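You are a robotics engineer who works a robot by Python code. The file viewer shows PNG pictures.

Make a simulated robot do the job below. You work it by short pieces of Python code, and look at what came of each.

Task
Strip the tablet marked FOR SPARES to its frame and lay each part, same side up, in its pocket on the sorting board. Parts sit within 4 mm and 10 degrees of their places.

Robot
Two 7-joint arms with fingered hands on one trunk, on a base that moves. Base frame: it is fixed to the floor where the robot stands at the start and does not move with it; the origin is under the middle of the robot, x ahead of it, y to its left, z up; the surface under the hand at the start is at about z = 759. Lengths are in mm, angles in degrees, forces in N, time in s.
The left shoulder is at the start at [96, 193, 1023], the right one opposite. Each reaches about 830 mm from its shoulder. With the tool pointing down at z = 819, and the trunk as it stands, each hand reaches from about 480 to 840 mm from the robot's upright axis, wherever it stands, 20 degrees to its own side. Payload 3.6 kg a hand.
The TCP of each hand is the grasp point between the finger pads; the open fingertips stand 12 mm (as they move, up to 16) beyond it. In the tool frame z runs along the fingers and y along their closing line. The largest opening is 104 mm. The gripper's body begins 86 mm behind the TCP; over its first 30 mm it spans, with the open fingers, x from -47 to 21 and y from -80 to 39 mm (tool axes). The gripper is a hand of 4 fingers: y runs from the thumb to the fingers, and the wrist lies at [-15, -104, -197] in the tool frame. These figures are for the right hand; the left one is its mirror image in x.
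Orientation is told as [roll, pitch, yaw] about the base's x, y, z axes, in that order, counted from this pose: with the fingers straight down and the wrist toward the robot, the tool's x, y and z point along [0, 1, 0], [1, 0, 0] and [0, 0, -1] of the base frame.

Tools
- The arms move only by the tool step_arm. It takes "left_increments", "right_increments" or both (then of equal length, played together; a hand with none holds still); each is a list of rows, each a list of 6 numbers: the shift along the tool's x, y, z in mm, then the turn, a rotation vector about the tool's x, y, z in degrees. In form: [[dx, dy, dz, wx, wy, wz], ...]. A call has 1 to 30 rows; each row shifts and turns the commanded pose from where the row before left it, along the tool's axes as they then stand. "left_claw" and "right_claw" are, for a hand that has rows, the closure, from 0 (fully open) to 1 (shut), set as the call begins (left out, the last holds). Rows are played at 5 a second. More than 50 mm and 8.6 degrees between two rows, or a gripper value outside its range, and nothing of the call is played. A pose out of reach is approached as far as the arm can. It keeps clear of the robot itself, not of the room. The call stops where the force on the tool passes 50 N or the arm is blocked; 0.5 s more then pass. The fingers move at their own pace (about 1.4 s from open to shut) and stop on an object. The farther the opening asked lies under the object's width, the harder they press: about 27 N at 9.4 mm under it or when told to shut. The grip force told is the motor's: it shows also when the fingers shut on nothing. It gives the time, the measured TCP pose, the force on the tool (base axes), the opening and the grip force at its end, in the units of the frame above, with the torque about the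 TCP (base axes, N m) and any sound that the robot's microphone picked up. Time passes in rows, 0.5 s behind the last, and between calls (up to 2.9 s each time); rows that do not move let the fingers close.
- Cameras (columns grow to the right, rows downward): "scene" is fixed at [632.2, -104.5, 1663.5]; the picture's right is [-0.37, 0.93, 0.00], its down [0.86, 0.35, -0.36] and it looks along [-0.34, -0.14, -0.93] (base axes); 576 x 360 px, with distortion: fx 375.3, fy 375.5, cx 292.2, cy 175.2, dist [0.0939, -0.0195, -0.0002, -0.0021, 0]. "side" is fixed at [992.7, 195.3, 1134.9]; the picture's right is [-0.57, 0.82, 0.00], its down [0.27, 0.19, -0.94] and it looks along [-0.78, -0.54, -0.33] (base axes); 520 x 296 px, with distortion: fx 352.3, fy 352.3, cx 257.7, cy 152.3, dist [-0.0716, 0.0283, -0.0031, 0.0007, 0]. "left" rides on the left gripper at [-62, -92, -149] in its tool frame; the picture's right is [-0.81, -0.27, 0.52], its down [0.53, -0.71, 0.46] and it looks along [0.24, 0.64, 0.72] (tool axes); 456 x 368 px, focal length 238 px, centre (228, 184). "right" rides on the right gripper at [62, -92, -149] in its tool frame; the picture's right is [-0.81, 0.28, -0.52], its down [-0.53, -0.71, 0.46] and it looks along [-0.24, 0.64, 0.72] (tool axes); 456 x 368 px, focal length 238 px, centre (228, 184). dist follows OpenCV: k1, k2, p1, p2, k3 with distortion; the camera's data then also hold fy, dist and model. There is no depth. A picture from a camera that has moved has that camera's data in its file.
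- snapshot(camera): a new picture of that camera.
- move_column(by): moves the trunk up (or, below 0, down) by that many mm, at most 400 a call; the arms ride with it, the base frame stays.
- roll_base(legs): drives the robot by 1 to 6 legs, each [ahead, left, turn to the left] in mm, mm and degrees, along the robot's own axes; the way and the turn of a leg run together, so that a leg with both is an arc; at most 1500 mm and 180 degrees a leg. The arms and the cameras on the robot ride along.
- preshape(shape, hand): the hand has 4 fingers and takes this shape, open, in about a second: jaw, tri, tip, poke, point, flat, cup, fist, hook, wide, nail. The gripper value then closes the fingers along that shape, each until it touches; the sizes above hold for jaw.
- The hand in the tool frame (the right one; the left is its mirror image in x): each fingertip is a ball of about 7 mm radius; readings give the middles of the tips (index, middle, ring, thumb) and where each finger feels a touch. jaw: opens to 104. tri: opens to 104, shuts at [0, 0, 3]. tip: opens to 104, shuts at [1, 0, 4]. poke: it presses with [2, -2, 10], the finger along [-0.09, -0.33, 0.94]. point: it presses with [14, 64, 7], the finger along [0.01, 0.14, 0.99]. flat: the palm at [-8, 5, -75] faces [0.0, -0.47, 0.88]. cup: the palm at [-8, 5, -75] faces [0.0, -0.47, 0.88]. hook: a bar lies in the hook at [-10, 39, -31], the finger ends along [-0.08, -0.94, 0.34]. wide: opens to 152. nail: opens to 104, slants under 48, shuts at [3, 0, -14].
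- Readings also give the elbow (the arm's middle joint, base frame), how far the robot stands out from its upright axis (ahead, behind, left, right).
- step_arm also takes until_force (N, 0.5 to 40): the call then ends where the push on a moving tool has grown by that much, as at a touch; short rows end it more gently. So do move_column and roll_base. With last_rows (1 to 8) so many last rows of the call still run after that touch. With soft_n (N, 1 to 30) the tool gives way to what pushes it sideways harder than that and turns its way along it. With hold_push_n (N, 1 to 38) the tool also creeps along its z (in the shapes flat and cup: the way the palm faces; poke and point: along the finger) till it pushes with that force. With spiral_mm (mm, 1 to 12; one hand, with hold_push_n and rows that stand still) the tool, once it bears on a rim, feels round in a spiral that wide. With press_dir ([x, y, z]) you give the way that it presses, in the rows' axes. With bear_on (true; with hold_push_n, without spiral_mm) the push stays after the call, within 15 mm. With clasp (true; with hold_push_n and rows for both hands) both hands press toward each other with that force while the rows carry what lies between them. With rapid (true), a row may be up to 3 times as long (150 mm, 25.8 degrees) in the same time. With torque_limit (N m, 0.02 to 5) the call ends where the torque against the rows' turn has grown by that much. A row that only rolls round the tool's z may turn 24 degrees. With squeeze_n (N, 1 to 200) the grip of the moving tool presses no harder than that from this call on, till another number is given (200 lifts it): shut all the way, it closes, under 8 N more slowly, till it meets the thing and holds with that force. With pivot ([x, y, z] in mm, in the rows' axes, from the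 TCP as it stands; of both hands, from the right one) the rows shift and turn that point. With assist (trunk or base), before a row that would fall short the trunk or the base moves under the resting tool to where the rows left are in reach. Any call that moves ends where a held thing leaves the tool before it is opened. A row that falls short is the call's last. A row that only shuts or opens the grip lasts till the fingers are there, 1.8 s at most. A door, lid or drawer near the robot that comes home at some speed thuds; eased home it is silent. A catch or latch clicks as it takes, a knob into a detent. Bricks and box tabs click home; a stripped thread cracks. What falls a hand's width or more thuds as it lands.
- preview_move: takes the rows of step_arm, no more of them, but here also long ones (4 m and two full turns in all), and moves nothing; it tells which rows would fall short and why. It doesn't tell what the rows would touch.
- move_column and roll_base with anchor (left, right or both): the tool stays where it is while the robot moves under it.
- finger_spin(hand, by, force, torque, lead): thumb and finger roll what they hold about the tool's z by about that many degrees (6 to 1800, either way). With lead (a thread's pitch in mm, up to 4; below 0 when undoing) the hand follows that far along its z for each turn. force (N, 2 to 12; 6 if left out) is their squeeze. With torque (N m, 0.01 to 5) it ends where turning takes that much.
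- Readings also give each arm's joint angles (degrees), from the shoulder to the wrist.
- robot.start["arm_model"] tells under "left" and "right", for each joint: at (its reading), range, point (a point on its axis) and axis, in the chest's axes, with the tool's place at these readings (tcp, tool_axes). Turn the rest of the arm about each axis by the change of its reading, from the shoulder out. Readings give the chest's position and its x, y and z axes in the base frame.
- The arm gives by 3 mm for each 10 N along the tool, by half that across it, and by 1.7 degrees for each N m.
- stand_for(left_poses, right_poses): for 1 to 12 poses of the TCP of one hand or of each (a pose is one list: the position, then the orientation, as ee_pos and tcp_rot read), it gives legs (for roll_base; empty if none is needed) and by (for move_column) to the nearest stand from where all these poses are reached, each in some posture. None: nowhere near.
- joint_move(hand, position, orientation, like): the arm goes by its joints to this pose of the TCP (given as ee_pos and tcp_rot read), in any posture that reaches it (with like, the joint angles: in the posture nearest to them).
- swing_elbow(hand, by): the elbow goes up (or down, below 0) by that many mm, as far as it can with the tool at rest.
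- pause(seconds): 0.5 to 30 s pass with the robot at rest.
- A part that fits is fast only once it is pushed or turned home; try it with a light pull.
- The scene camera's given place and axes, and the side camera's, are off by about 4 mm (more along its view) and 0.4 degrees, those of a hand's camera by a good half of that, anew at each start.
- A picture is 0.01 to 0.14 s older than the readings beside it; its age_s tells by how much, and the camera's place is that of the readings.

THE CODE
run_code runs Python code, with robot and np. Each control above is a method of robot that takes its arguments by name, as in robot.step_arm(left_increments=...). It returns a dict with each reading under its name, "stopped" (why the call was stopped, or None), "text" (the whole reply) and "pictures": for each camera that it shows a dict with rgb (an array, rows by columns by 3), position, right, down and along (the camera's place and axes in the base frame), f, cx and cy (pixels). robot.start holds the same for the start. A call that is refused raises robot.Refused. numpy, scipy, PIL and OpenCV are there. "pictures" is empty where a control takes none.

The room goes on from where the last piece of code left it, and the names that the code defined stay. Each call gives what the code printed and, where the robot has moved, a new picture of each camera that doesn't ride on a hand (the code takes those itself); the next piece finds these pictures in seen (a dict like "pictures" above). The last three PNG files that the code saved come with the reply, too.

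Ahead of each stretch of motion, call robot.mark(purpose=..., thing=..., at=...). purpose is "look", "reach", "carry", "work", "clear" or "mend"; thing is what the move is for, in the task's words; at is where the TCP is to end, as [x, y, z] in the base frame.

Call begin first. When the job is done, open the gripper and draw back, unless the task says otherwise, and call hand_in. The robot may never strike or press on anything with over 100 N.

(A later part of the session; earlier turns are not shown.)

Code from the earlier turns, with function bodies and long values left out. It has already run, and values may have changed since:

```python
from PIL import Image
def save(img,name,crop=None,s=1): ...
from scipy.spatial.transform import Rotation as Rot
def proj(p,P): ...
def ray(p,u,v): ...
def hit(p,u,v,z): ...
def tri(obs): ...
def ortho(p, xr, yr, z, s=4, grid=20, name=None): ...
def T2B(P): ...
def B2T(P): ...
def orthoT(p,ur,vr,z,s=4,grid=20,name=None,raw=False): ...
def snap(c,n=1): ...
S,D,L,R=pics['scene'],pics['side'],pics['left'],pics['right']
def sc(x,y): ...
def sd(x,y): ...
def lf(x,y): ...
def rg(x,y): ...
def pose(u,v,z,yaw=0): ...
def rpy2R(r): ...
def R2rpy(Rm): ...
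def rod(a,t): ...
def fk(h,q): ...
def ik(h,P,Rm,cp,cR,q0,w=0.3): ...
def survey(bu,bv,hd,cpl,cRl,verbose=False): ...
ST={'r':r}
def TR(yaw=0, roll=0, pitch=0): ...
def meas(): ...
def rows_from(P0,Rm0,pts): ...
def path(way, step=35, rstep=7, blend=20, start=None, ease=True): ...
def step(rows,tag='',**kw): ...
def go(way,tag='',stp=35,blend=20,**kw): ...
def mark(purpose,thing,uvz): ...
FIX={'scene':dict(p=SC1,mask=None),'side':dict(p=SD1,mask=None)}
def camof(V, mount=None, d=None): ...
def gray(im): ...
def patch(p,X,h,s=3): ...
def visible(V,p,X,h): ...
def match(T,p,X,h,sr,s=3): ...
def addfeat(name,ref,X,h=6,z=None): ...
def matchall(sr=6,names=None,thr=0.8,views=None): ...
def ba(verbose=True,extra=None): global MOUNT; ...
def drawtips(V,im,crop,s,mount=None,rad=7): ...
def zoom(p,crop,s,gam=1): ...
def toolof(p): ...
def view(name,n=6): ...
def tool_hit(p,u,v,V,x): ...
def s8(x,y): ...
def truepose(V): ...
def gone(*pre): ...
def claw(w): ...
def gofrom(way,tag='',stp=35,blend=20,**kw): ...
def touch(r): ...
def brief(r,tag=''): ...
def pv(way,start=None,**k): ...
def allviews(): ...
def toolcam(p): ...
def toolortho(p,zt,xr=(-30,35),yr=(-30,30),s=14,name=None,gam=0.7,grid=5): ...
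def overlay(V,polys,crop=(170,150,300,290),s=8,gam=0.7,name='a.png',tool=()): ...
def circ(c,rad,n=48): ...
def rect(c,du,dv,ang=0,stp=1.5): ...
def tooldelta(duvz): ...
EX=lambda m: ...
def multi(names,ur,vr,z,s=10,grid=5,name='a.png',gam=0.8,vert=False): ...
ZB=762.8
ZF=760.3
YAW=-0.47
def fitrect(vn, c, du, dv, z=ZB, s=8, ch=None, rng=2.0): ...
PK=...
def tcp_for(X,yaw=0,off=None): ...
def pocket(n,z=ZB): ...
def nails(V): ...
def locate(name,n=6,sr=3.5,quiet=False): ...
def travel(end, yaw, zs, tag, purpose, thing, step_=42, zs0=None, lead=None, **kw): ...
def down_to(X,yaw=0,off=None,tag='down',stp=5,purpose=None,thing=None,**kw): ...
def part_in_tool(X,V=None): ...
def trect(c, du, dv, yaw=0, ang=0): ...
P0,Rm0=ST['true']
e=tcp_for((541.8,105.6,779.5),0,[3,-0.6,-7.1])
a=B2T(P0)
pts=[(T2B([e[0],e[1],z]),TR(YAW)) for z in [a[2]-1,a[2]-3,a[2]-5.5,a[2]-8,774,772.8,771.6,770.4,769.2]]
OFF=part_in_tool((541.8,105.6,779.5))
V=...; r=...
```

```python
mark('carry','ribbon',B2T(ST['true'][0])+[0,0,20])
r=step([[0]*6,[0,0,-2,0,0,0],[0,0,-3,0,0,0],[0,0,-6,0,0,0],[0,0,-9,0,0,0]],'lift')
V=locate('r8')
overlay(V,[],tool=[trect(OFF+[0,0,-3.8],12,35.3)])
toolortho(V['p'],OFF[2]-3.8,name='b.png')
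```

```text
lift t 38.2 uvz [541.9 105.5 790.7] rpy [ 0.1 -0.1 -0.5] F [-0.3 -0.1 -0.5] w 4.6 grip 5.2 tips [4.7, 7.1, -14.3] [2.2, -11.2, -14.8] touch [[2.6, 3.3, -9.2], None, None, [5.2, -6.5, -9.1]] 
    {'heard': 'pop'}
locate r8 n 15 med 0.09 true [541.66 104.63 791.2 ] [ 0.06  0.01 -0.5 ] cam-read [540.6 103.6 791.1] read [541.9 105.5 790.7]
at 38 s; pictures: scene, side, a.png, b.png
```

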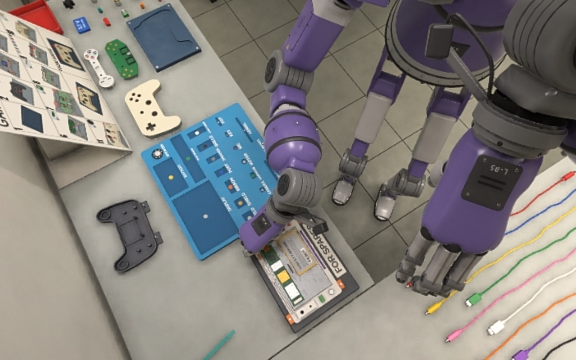

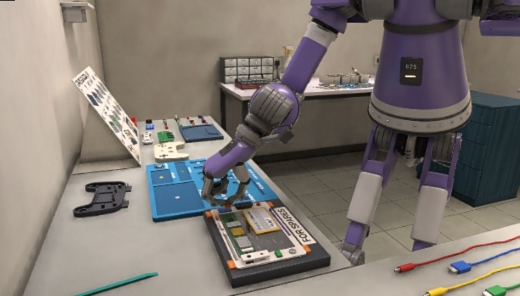

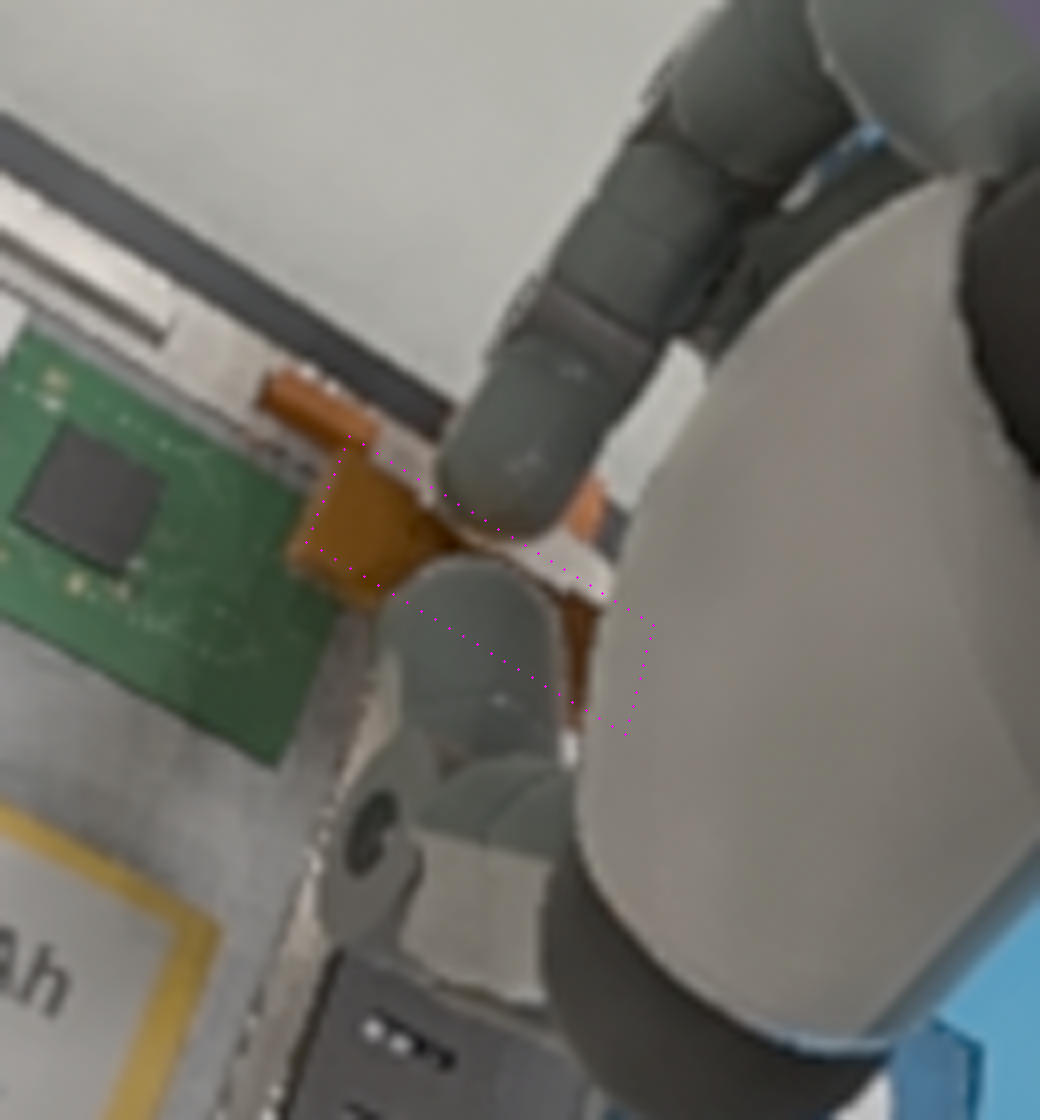

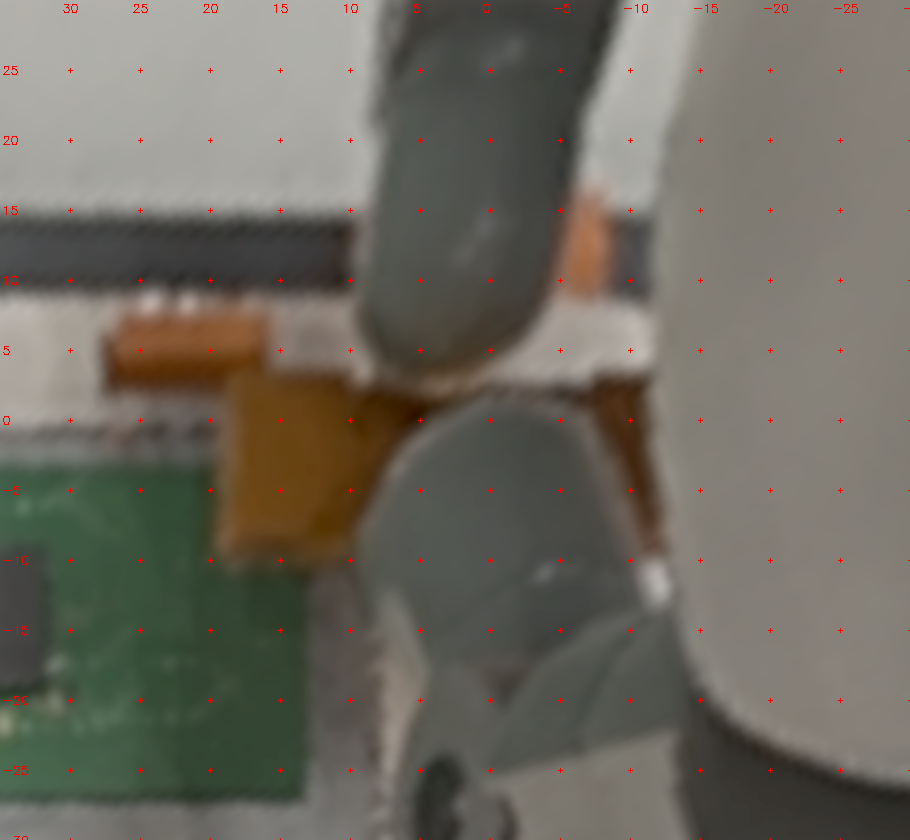

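```python
OFF=np.array([0.0,-1.65,-6.1]); u,v=PK['ribbon'][:2]
r=travel(tcp_for((u,v,ZB+4.5),0,OFF),0,795,'carry','carry','ribbon')
V=locate('r9')
overlay(V,[pocket('ribbon')],tool=[trect(OFF+[0,0,-3.8],12,35.3)])
toolortho(V['p'],OFF[2]-3.8,name='b.png')
def where(off): P,Rm=ST['true']; return np.round(B2T(P+Rm@np.asarray(off,float)),2)
print(where(OFF),PK['ribbon'])
```

```text
carry t 40.0 uvz [536.  -74.2 761.4] rpy [ 0.1 -0.1 -0.4] F [-0.5 -0.5 -0.6] w 4.6 grip 5.3 tips [4.7, 7.1, -14.3] [2.2, -11.2, -14.8] touch [[2.4, 3.1, -9.3], None, None, [4.1, -6.8, -8.7]] 
locate r9 n 25 med 0.11 true [535.94 -73.63 761.31] [ 0.09 -0.   -0.47] cam-read [535.5 -74.3 761. ] read [536.  -74.2 761.4]
[534.29 -73.62 767.41] (533.7, -73.0, 14.6, 37.6)
at 40 s; pictures: scene, side, a.png, b.png
```

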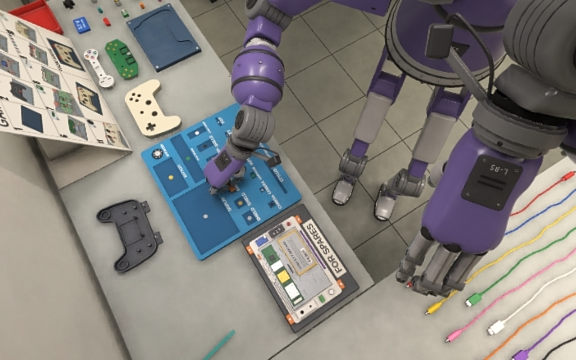

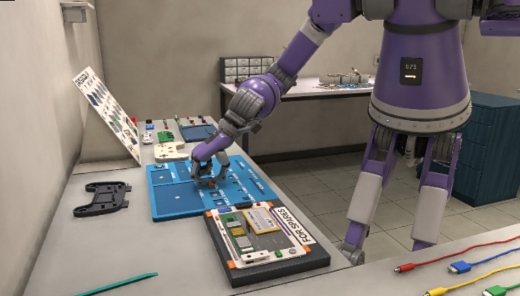

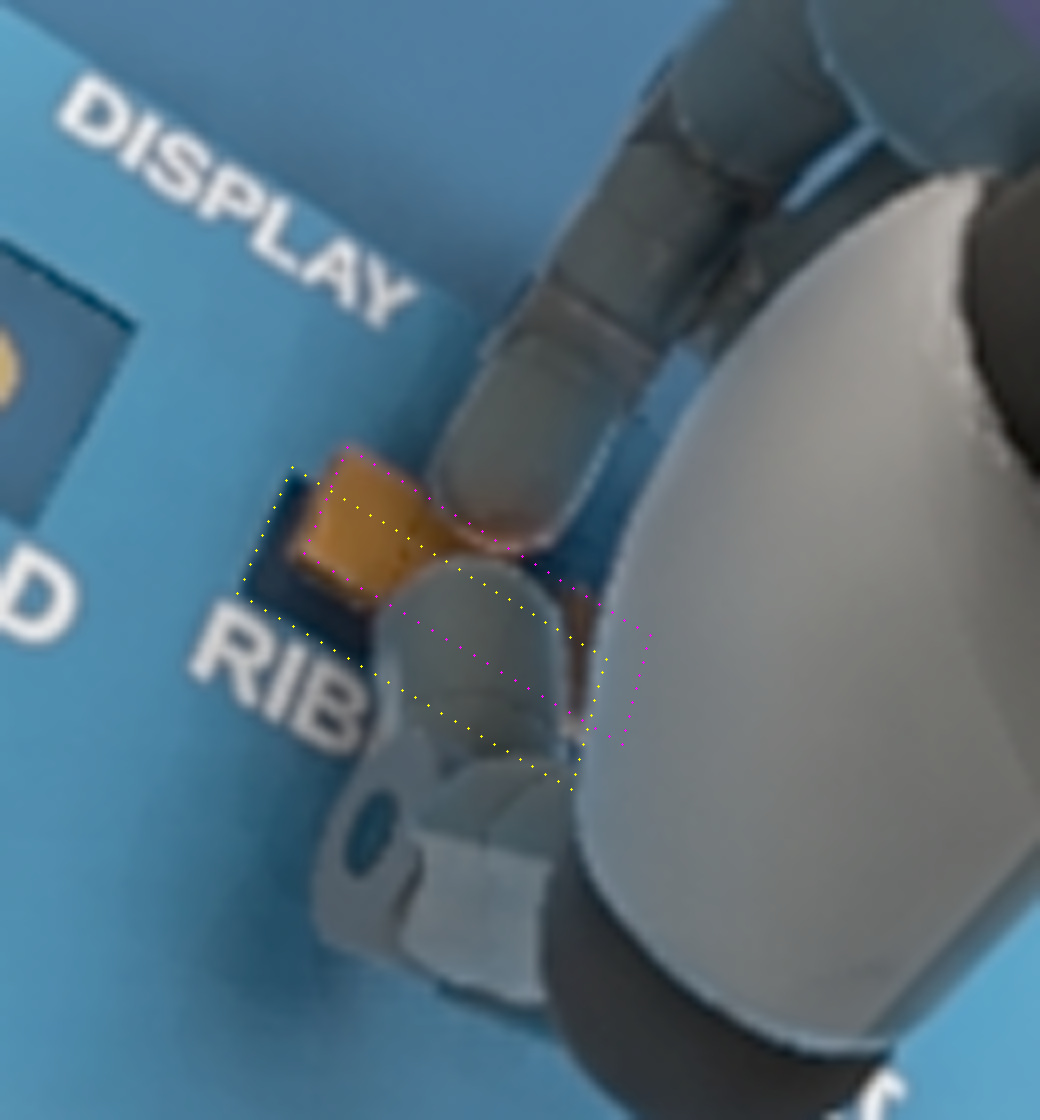

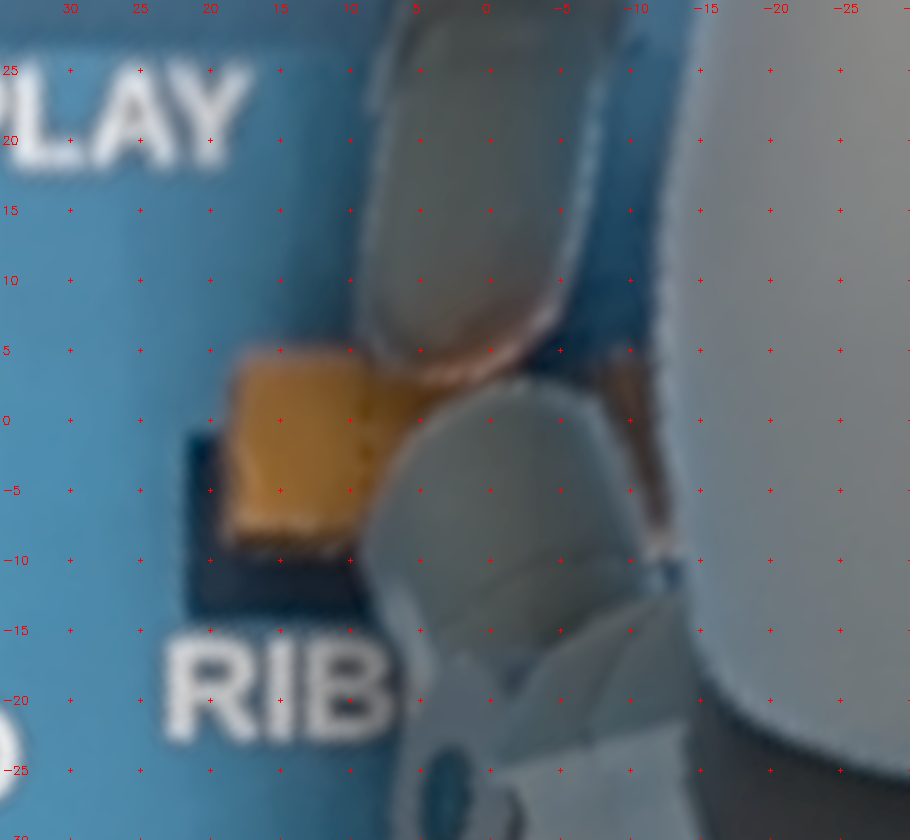

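```python
def setdown(n,off,yaw=0,thing=None,bias=(0,0),f=2,dyaw=0,zend=ZF-1.5,R1=None):
    u,v=PK[n][:2]; P0,Rm0=ST['true']; R1=TR(YAW+yaw+dyaw) if R1 is None else R1; off=np.asarray(off,float)
    z0=B2T(P0+Rm0@off)[2]; zs=list(np.arange(z0-0.6,zend,-1.2))
    pts=[(T2B([u+bias[0],v+bias[1],z])-R1@off,R1) for z in zs]
    mark('carry',thing or n,B2T(T2B([u,v,ZF])-R1@off))
    return step(rows_from(P0,Rm0,pts),'set',until_force=f)
r=setdown('ribbon',OFF)
V=locate('r10'); V['skip']=True; print(where(OFF))
overlay(V,[pocket('ribbon')],tool=[trect(OFF+[0,0,-3.8],12,35.3)])
```

```text
set t 41.5 uvz [536.6 -71.6 755.3] rpy [ 0.1 -0.1 -0.4] F [-0.3 -0.6  2.3] w 4.7 grip 5.2 tips [4.7, 7.1, -14.3] [2.0, -11.9, -15.9] touch [[2.1, 1.6, -9.4], None, None, [1.7, -7.2, -8.7]] 
locate r10 n 23 med 0.11 true [535.47 -71.76 754.97] [ 0.06 -0.09 -0.46] cam-read [535.9 -71.9 754.7] read [536.6 -71.6 755.3]
[533.81 -71.75 761.07]
at 42 s; pictures: scene, side, a.png
```

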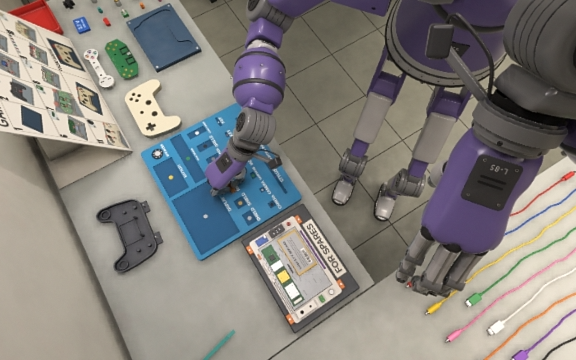

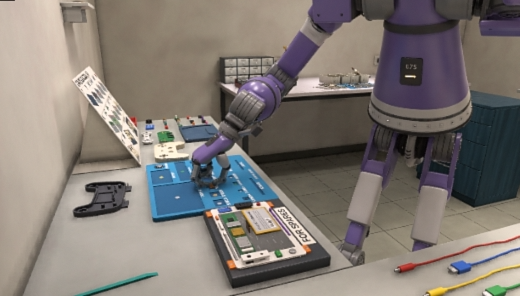

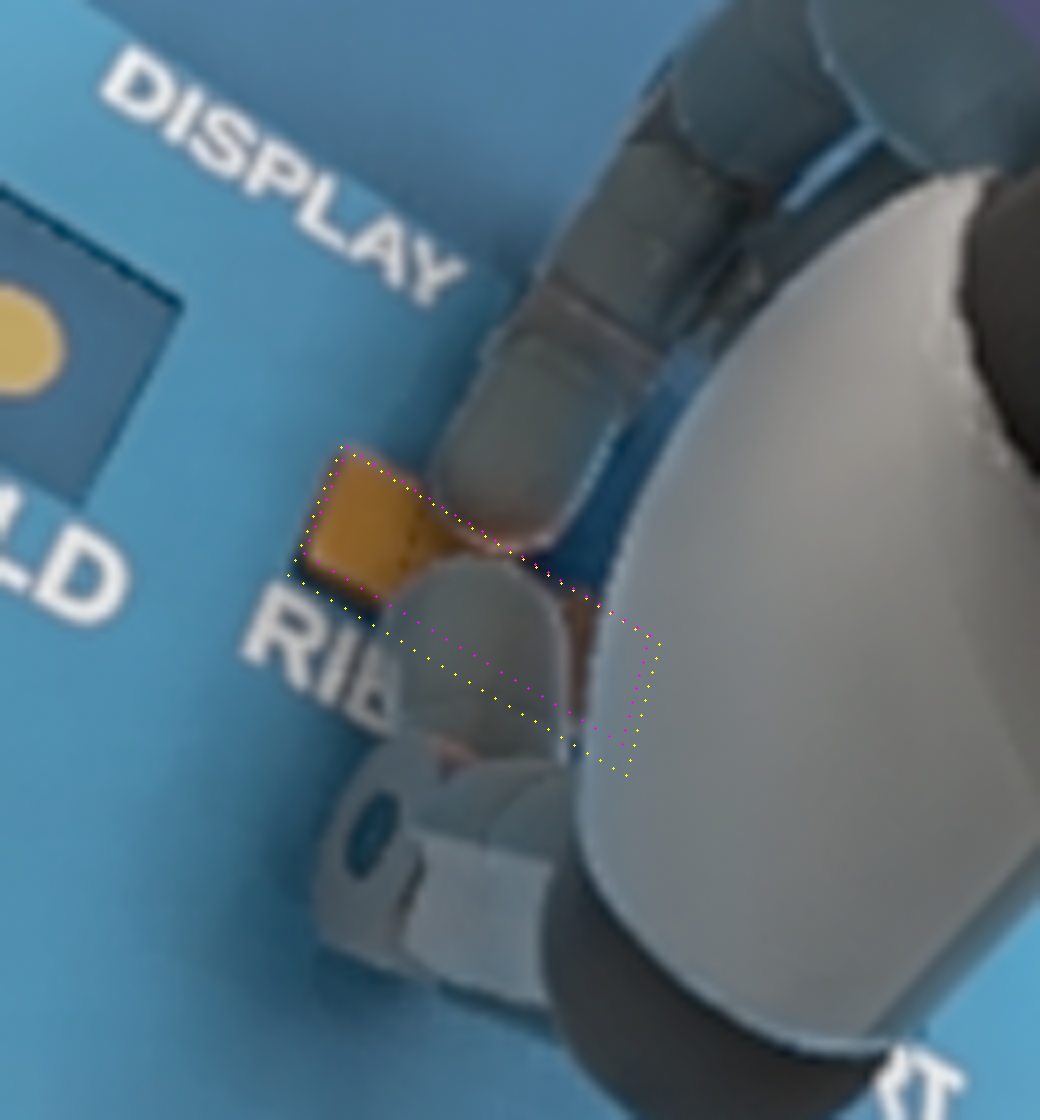

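```python
gone('d_rib')
def release(thing,w,up=22):
    mark('clear',thing,B2T(ST['true'][0])+[0,0,up+1.5])
    rows=[[0,0,-0.6,0,0,0],[0,0,-0.9,0,0,0],[0,0,-up*0.3,0,0,0],[0,0,-up*0.7,0,0,0]]
    r=step(rows,'release',right_claw=claw(w))
    P,Rm=ST['true']; ST['true']=(P+Rm@np.sum(np.array(rows)[:,:3],0),Rm); return r
release('ribbon',13)
V=locate('r11')
overlay(V,[pocket('ribbon'),rect((*PK['ribbon'][:2],ZF+3.8),12,35.3,YAW)],name='b.png')
r=travel(tcp_for((540.8,223.7,789)),0,803,'to silver','reach','silver shield',right_claw=claw(24))
V=locate('h1')
overlay(V,[rect((540.8,223.7,783.4),22,30,YAW)],tool=nails(V))
multi(['h1'],(505,580),(195,290),783.4,12,5,'c.png')
```

```text
release t 43.4 uvz [534.8 -70.2 775.8] rpy [-0.  -0.1 -0.4] F [ 0.8 -0.8  0.1] w 12.3 grip 0.0 tips [2.8, 13.4, -13.5] [2.4, -13.4, -15.3] touch None 
locate r11 n 25 med 0.08 true [534.9  -70.56 776.17] [ 0.01 -0.03 -0.48] cam-read [534.5 -71.4 776.4] read [534.8 -70.2 775.8]
to silver t 45.9 uvz [543.4 220.3 782.2] rpy [-0.3  0.1 -0.5] F [-0.5  0.2 -0.5] w 23.9 grip 0.1 tips [1.9, 19.3, -14.0] [1.9, -19.4, -15.7] touch None 
locate h1 n 13 med 0.16 true [542.   220.14 782.79] [-0.24  0.   -0.6 ] cam-read [541.7 219.3 782.9] read [543.4 220.3 782.2]
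at 46 s; pictures: scene, side, b.png, a.png, c.png
```

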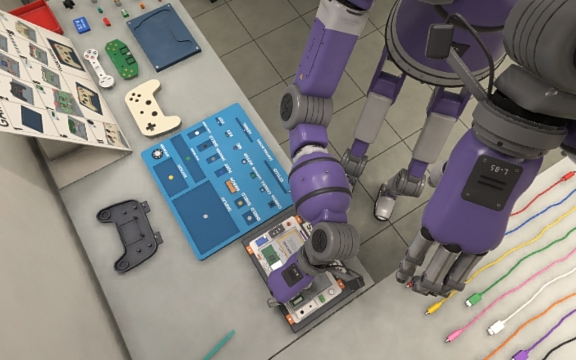

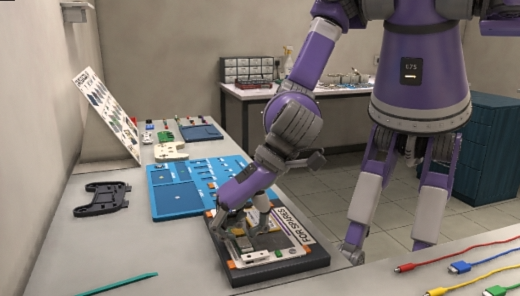

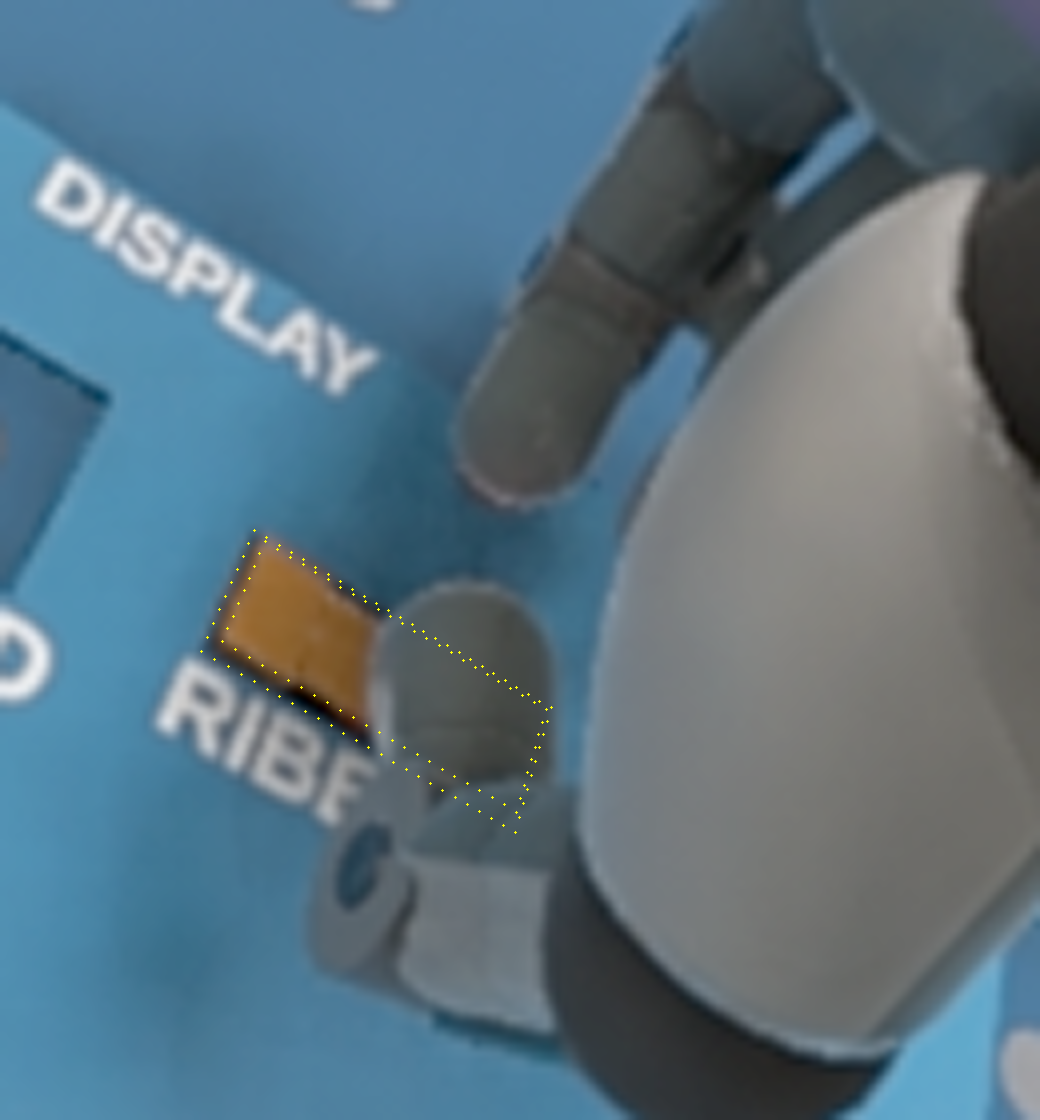

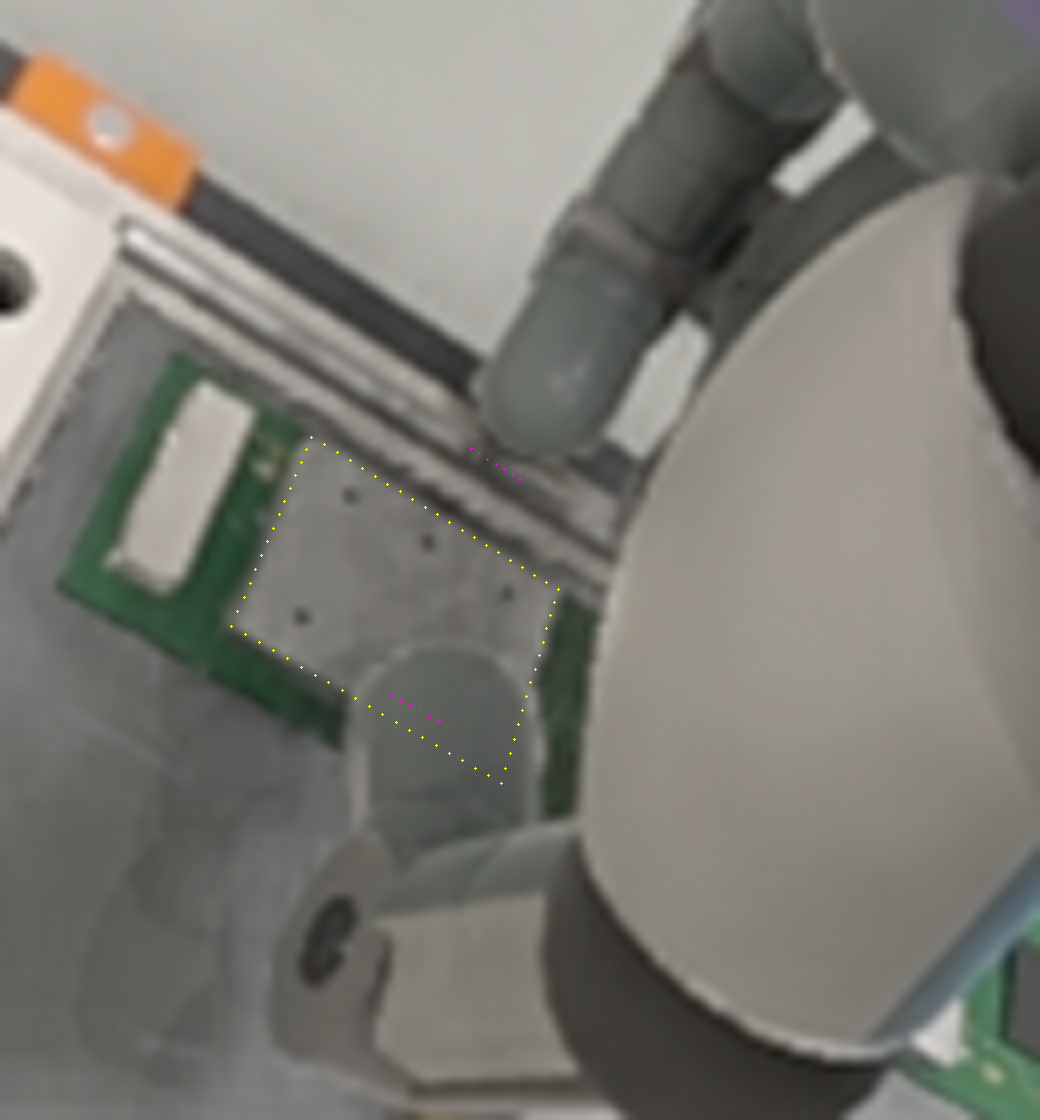

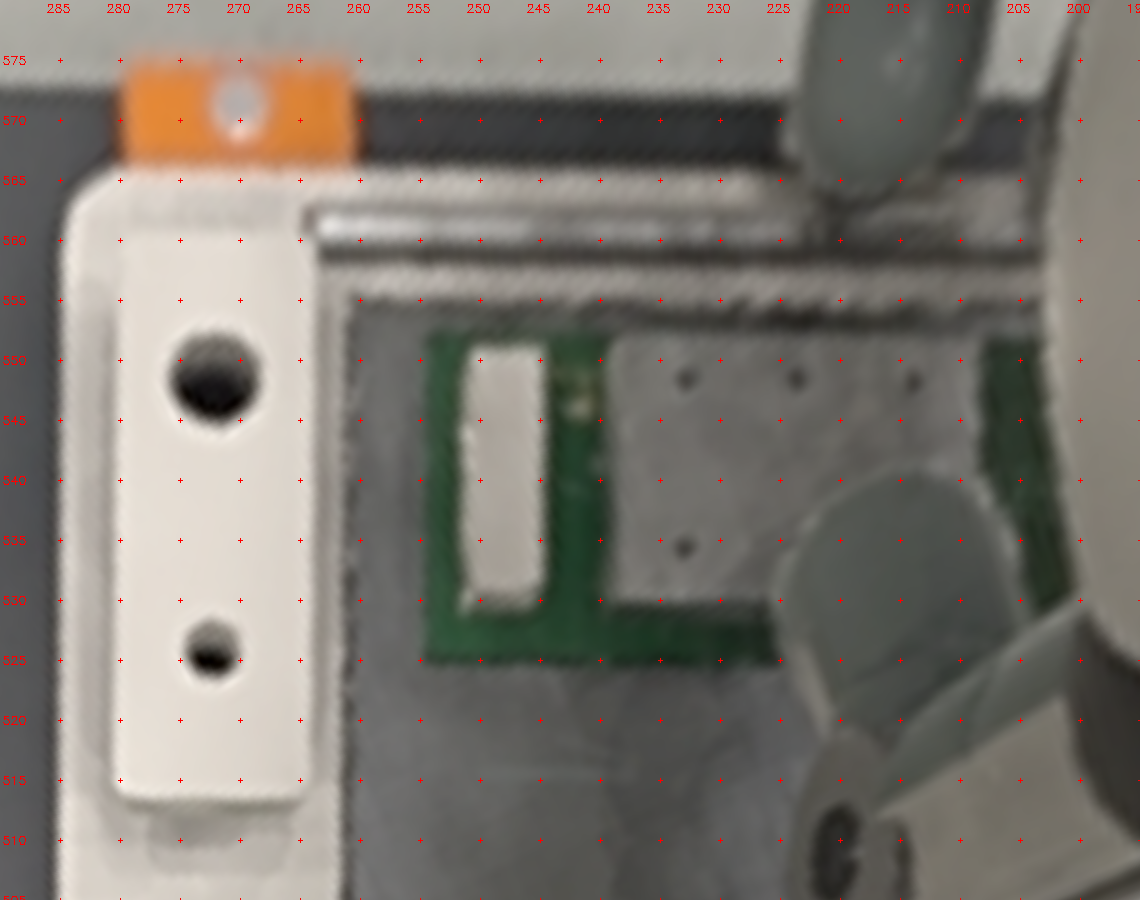

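```python
def shut(thing,sq,push=None,n=2):
    mark('work',thing,B2T(ST['true'][0]))
    kw=dict(hold_push_n=push) if push else {}
    return step([[0]*6]*n,'shut',right_claw=1,squeeze_n=sq,**kw)
r=down_to((540.9,223.6,780.3),off=[2.5,-0.5,-7.1],purpose='reach',thing='silver shield',until_force=2.5,stp=4)
V=locate('h2'); V['skip']=True
if abs(B2T(ST['true'][0])[2]-773.2)<0.9:
    r=shut('silver shield',12,n=3)
    V=locate('h3'); V['skip']=True
    OFF=part_in_tool((540.9,223.6,779.5)); print('bottom centre in tool',OFF)
overlay(V,[rect((540.9,223.6,783.4),22,30,YAW)],tool=nails(V))
```

```text
down t 46.9 uvz [540.3 221.9 772.8] rpy [-0.2  0.  -0.5] F [-0.3  0.2 -0.5] w 23.9 grip 0.1 tips [1.9, 19.3, -14.0] [1.9, -19.4, -15.7] touch None 
locate h2 n 14 med 0.14 true [540.19 221.3  772.59] [-0.09  0.09 -0.53] cam-read [539.3 222.1 772.3] read [540.3 221.9 772.8]
shut t 48.4 uvz [540.7 220.7 773.3] rpy [-0.2  0.  -0.5] F [-0.3 -1.1  1.4] w 16.4 grip 11.5 tips [3.0, 16.0, -13.9] [1.7, -17.3, -15.7] touch [[-0.2, 11.2, -8.0], None, None, [0.4, -12.0, -8.3]] 
    {'left_mean force': [0.03, -0.25, -0.19], 'right_mean force': [0.08, -0.6, 0.71]}
locate h3 n 13 med 0.14 true [540.71 221.01 773.27] [-0.11  0.14 -0.56] cam-read [540.3 221.  773.5] read [540.7 220.7 773.3]
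bottom centre in tool [ 2.57799795  0.14606927 -6.23280215]
at 48 s; pictures: scene, side, a.png
```

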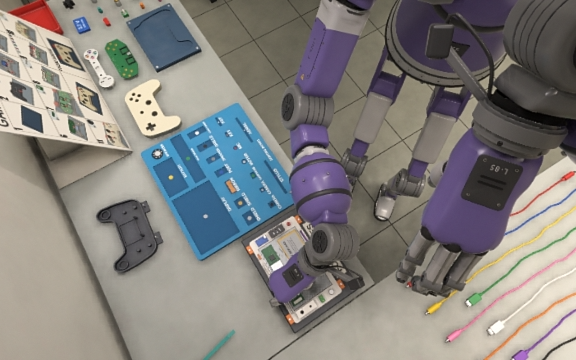

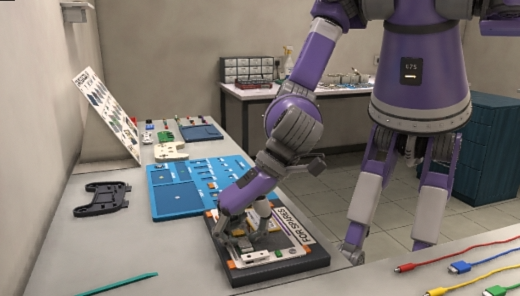

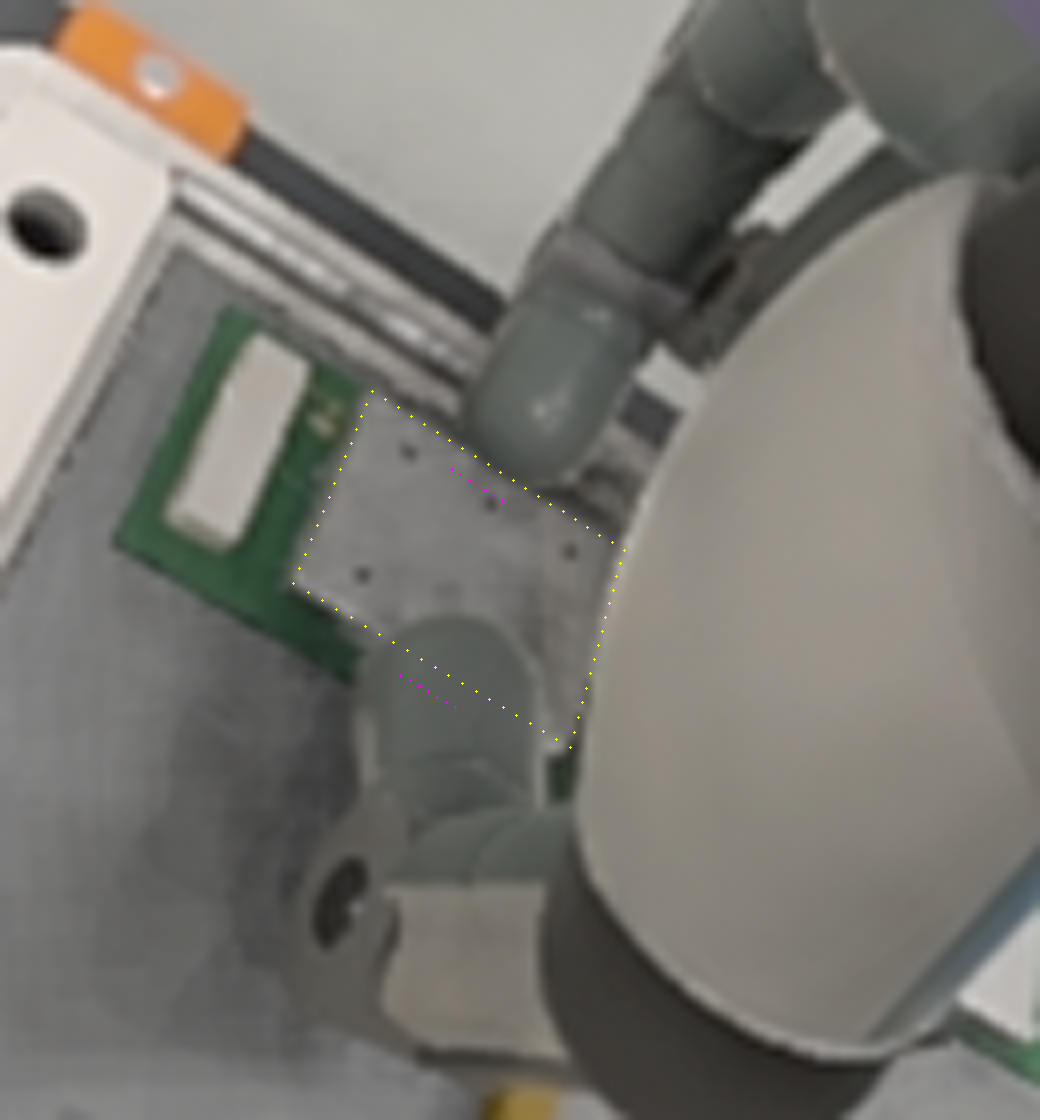

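```python
gone('silv')
LIFT=[[0,0,-2,0,0,0],[0,0,-3,0,0,0],[0,0,-6,0,0,0],[0,0,-9,0,0,0]]
u,v=PK['silver'][:2]
r=travel(tcp_for((u,v,ZB+4.5),0,OFF),0,798,'carry','carry','silver shield',lead=LIFT)
V=locate('h4')
overlay(V,[pocket('silver')],tool=[trect(OFF+[0,0,-3.9],22,30)])
toolortho(V['p'],OFF[2]-3.9,name='b.png'); print(where(OFF),PK['silver'])
```

```text
carry t 51.3 uvz [536.3  20.7 760. ] rpy [ 0.1 -0.1 -0.4] F [ 0.   0.1 -0.7] w 15.8 grip 12.0 tips [1.9, 15.6, -12.9] [2.6, -16.4, -13.8] touch [[-1.1, 10.7, -7.2], None, None, [-1.3, -11.7, -6.5]] 
    {'heard': 'pop'}
locate h4 n 13 med 0.14 true [536.8   19.81 760.1 ] [ 0.05 -0.08 -0.48] cam-read [537.2  20.2 759.9] read [536.3  20.7 760. ]
[536.96  22.38 766.33] (534.7, 23.0, 24.6, 32.6)
at 51 s; pictures: scene, side, a.png, b.png
```

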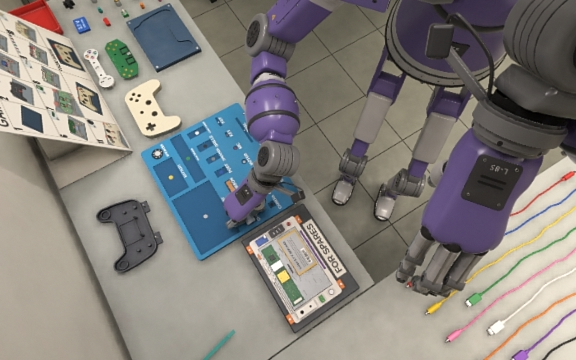

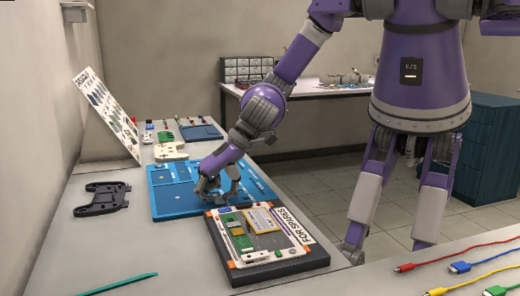

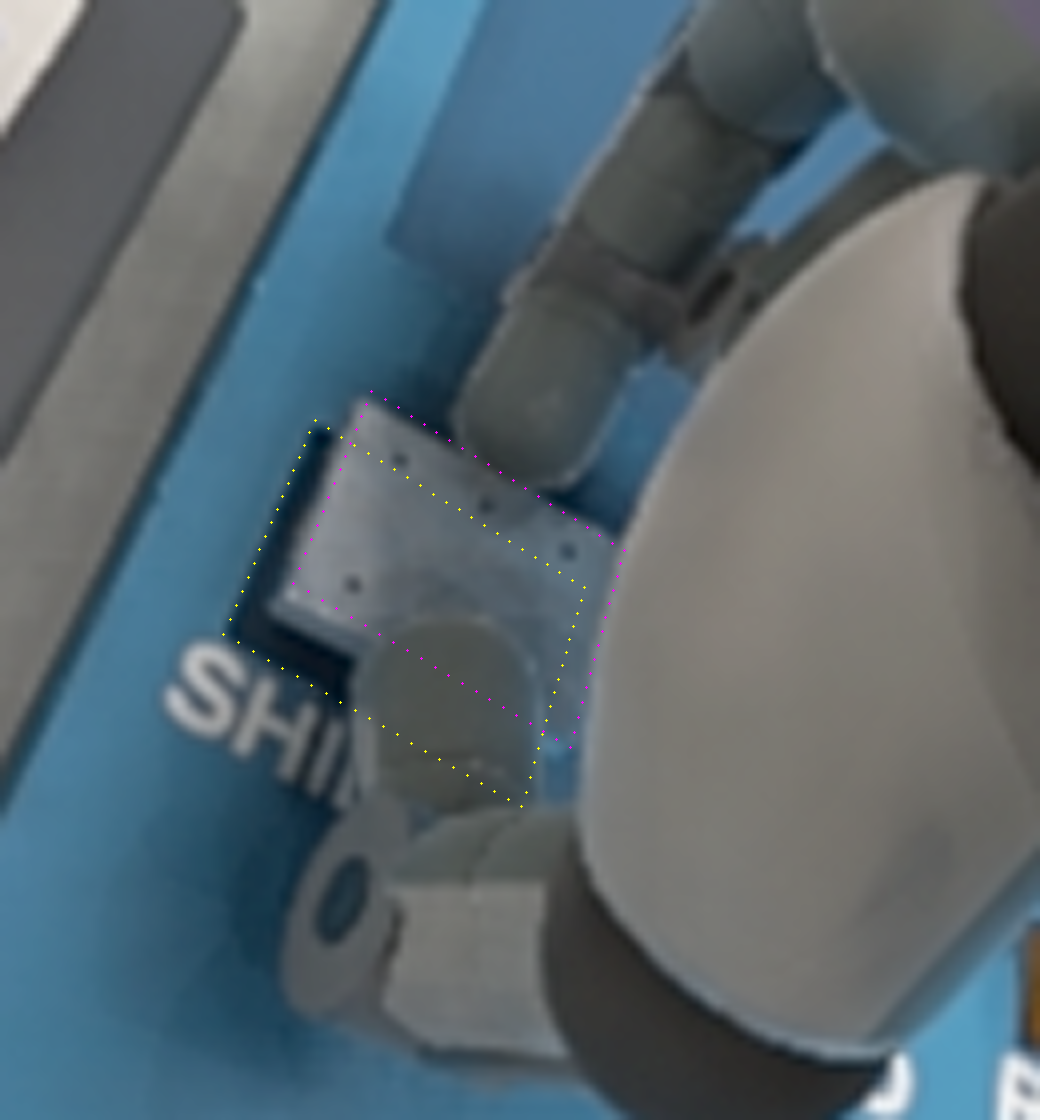

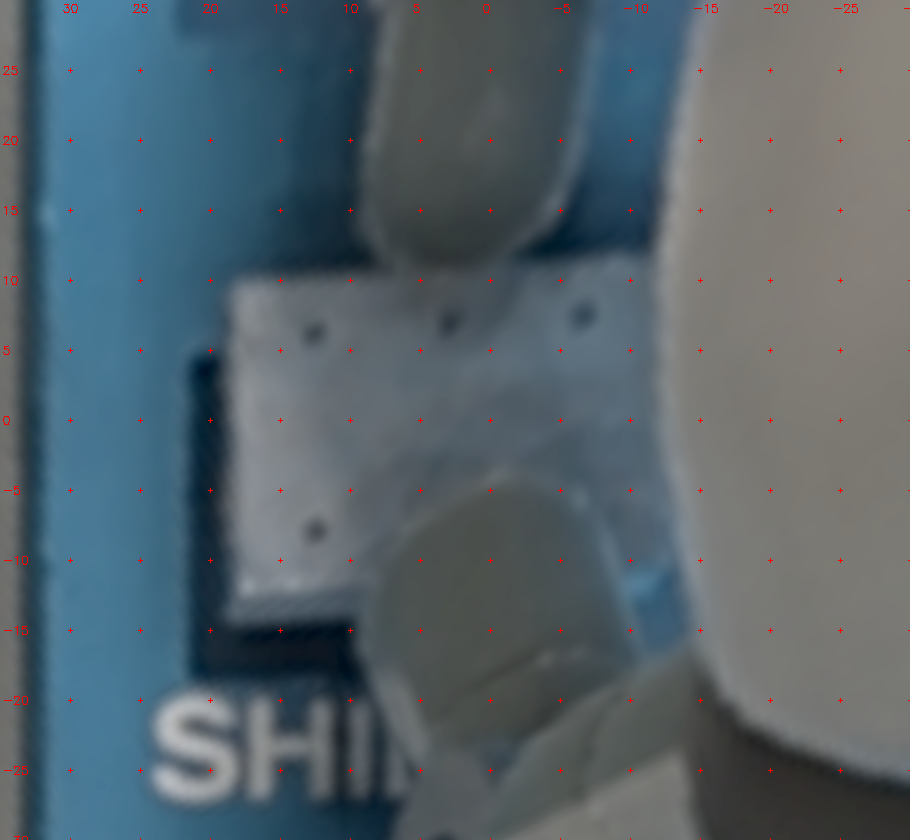

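```python
OFF=np.array([2.3,0.0,-5.2])
# left end (tool +x) hangs low: turn the hand a little about its y to level the part
R1=TR(YAW)@Rot.from_euler('y',3,degrees=True).as_matrix()
print('left end rises by',(R1@[15,0,0])[2])
r=setdown('silver',OFF,thing='silver shield',R1=R1)
V=locate('h5'); V['skip']=True; print(where(OFF))
overlay(V,[pocket('silver')],tool=[trect(OFF+[0,0,-3.9],22,30)])
```

```text
left end rises by 0.7850393436441574
set t 53.3 uvz [533.8  21.9 754.6] rpy [ 3.   0.2 -0.4] F [ 0.8 -0.4  0.8] w 15.8 grip 12.3 tips [1.9, 15.6, -12.9] [2.6, -16.4, -13.8] touch [[-1.2, 11.3, -8.3], None, None, [-0.7, -11.8, -6.8]] STOP stopped in row 5 (right hand): the force on the tool changed by as much as was asked; the commanded pose now l
locate h5 n 13 med 0.11 true [533.92  21.46 754.83] [ 3.02  0.15 -0.47] cam-read [534.4  22.  753.6] read [533.8  21.9 754.6]
[533.95  23.48 760.14]
at 53 s; pictures: scene, side, a.png
```

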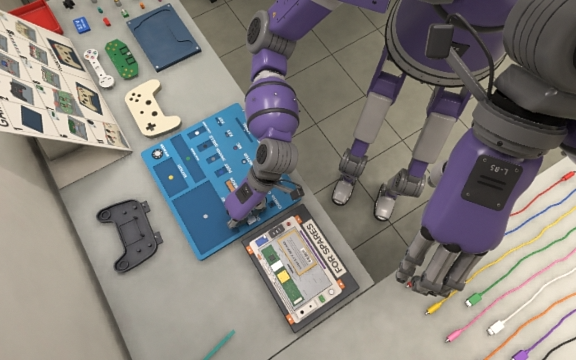

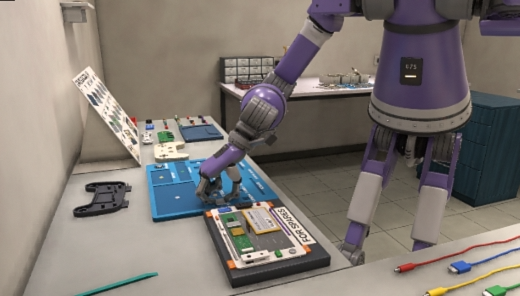

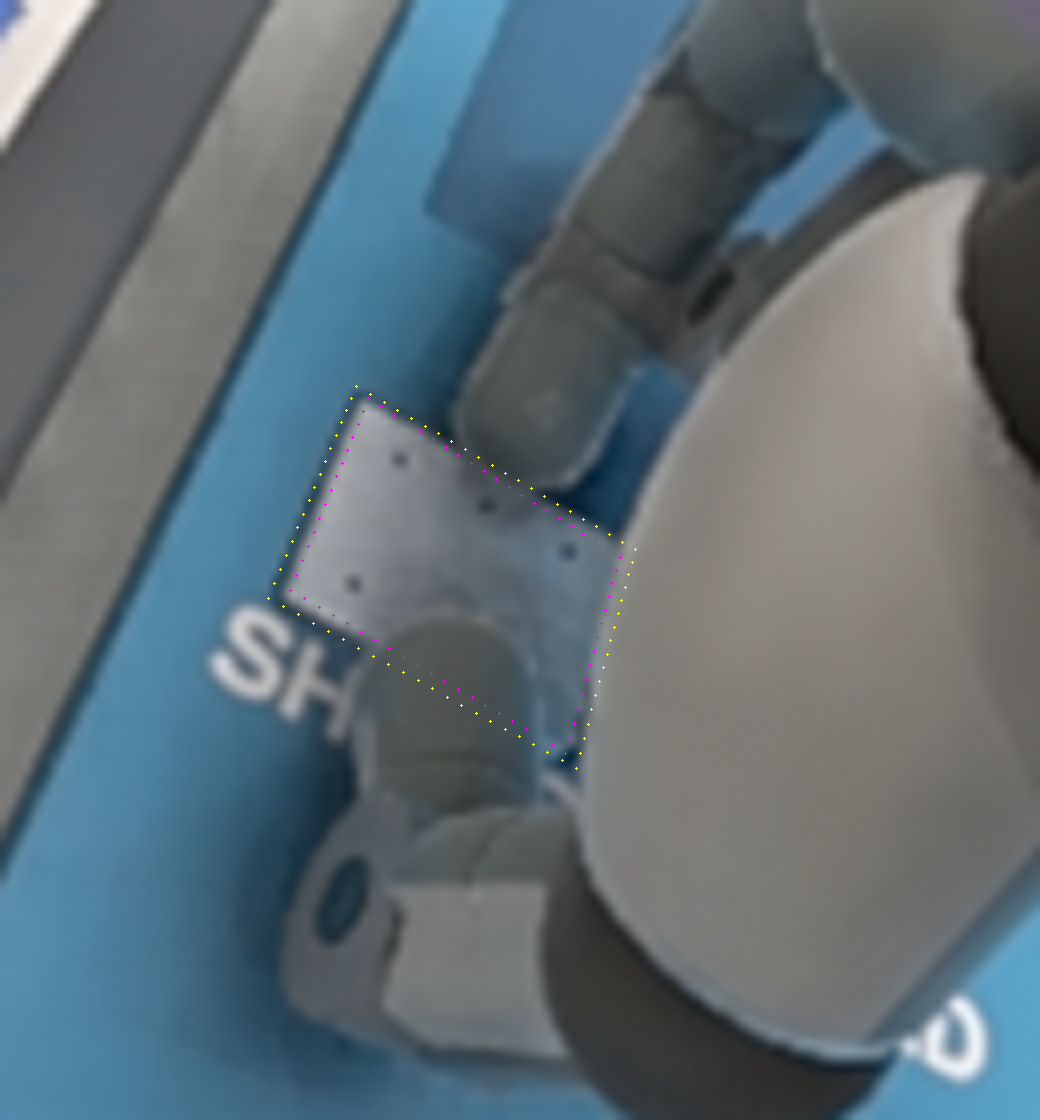

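```python
multi(['v2','h1','r8','v1'],(550,578),(105,275),779.8,8.5,5,'a.png',vert=True)
pS=camof(dict(p=snap('side',8),d=FIX['side']['d']))
crop=(200,200,260,275); im=zoom(pS,crop,16,0.8)
Image.fromarray(im).save('b.png')
save(L['rgb'],'c.png',(310,170,456,215),10)
```

```text
at 53 s; pictures: a.png, b.png, c.png
```

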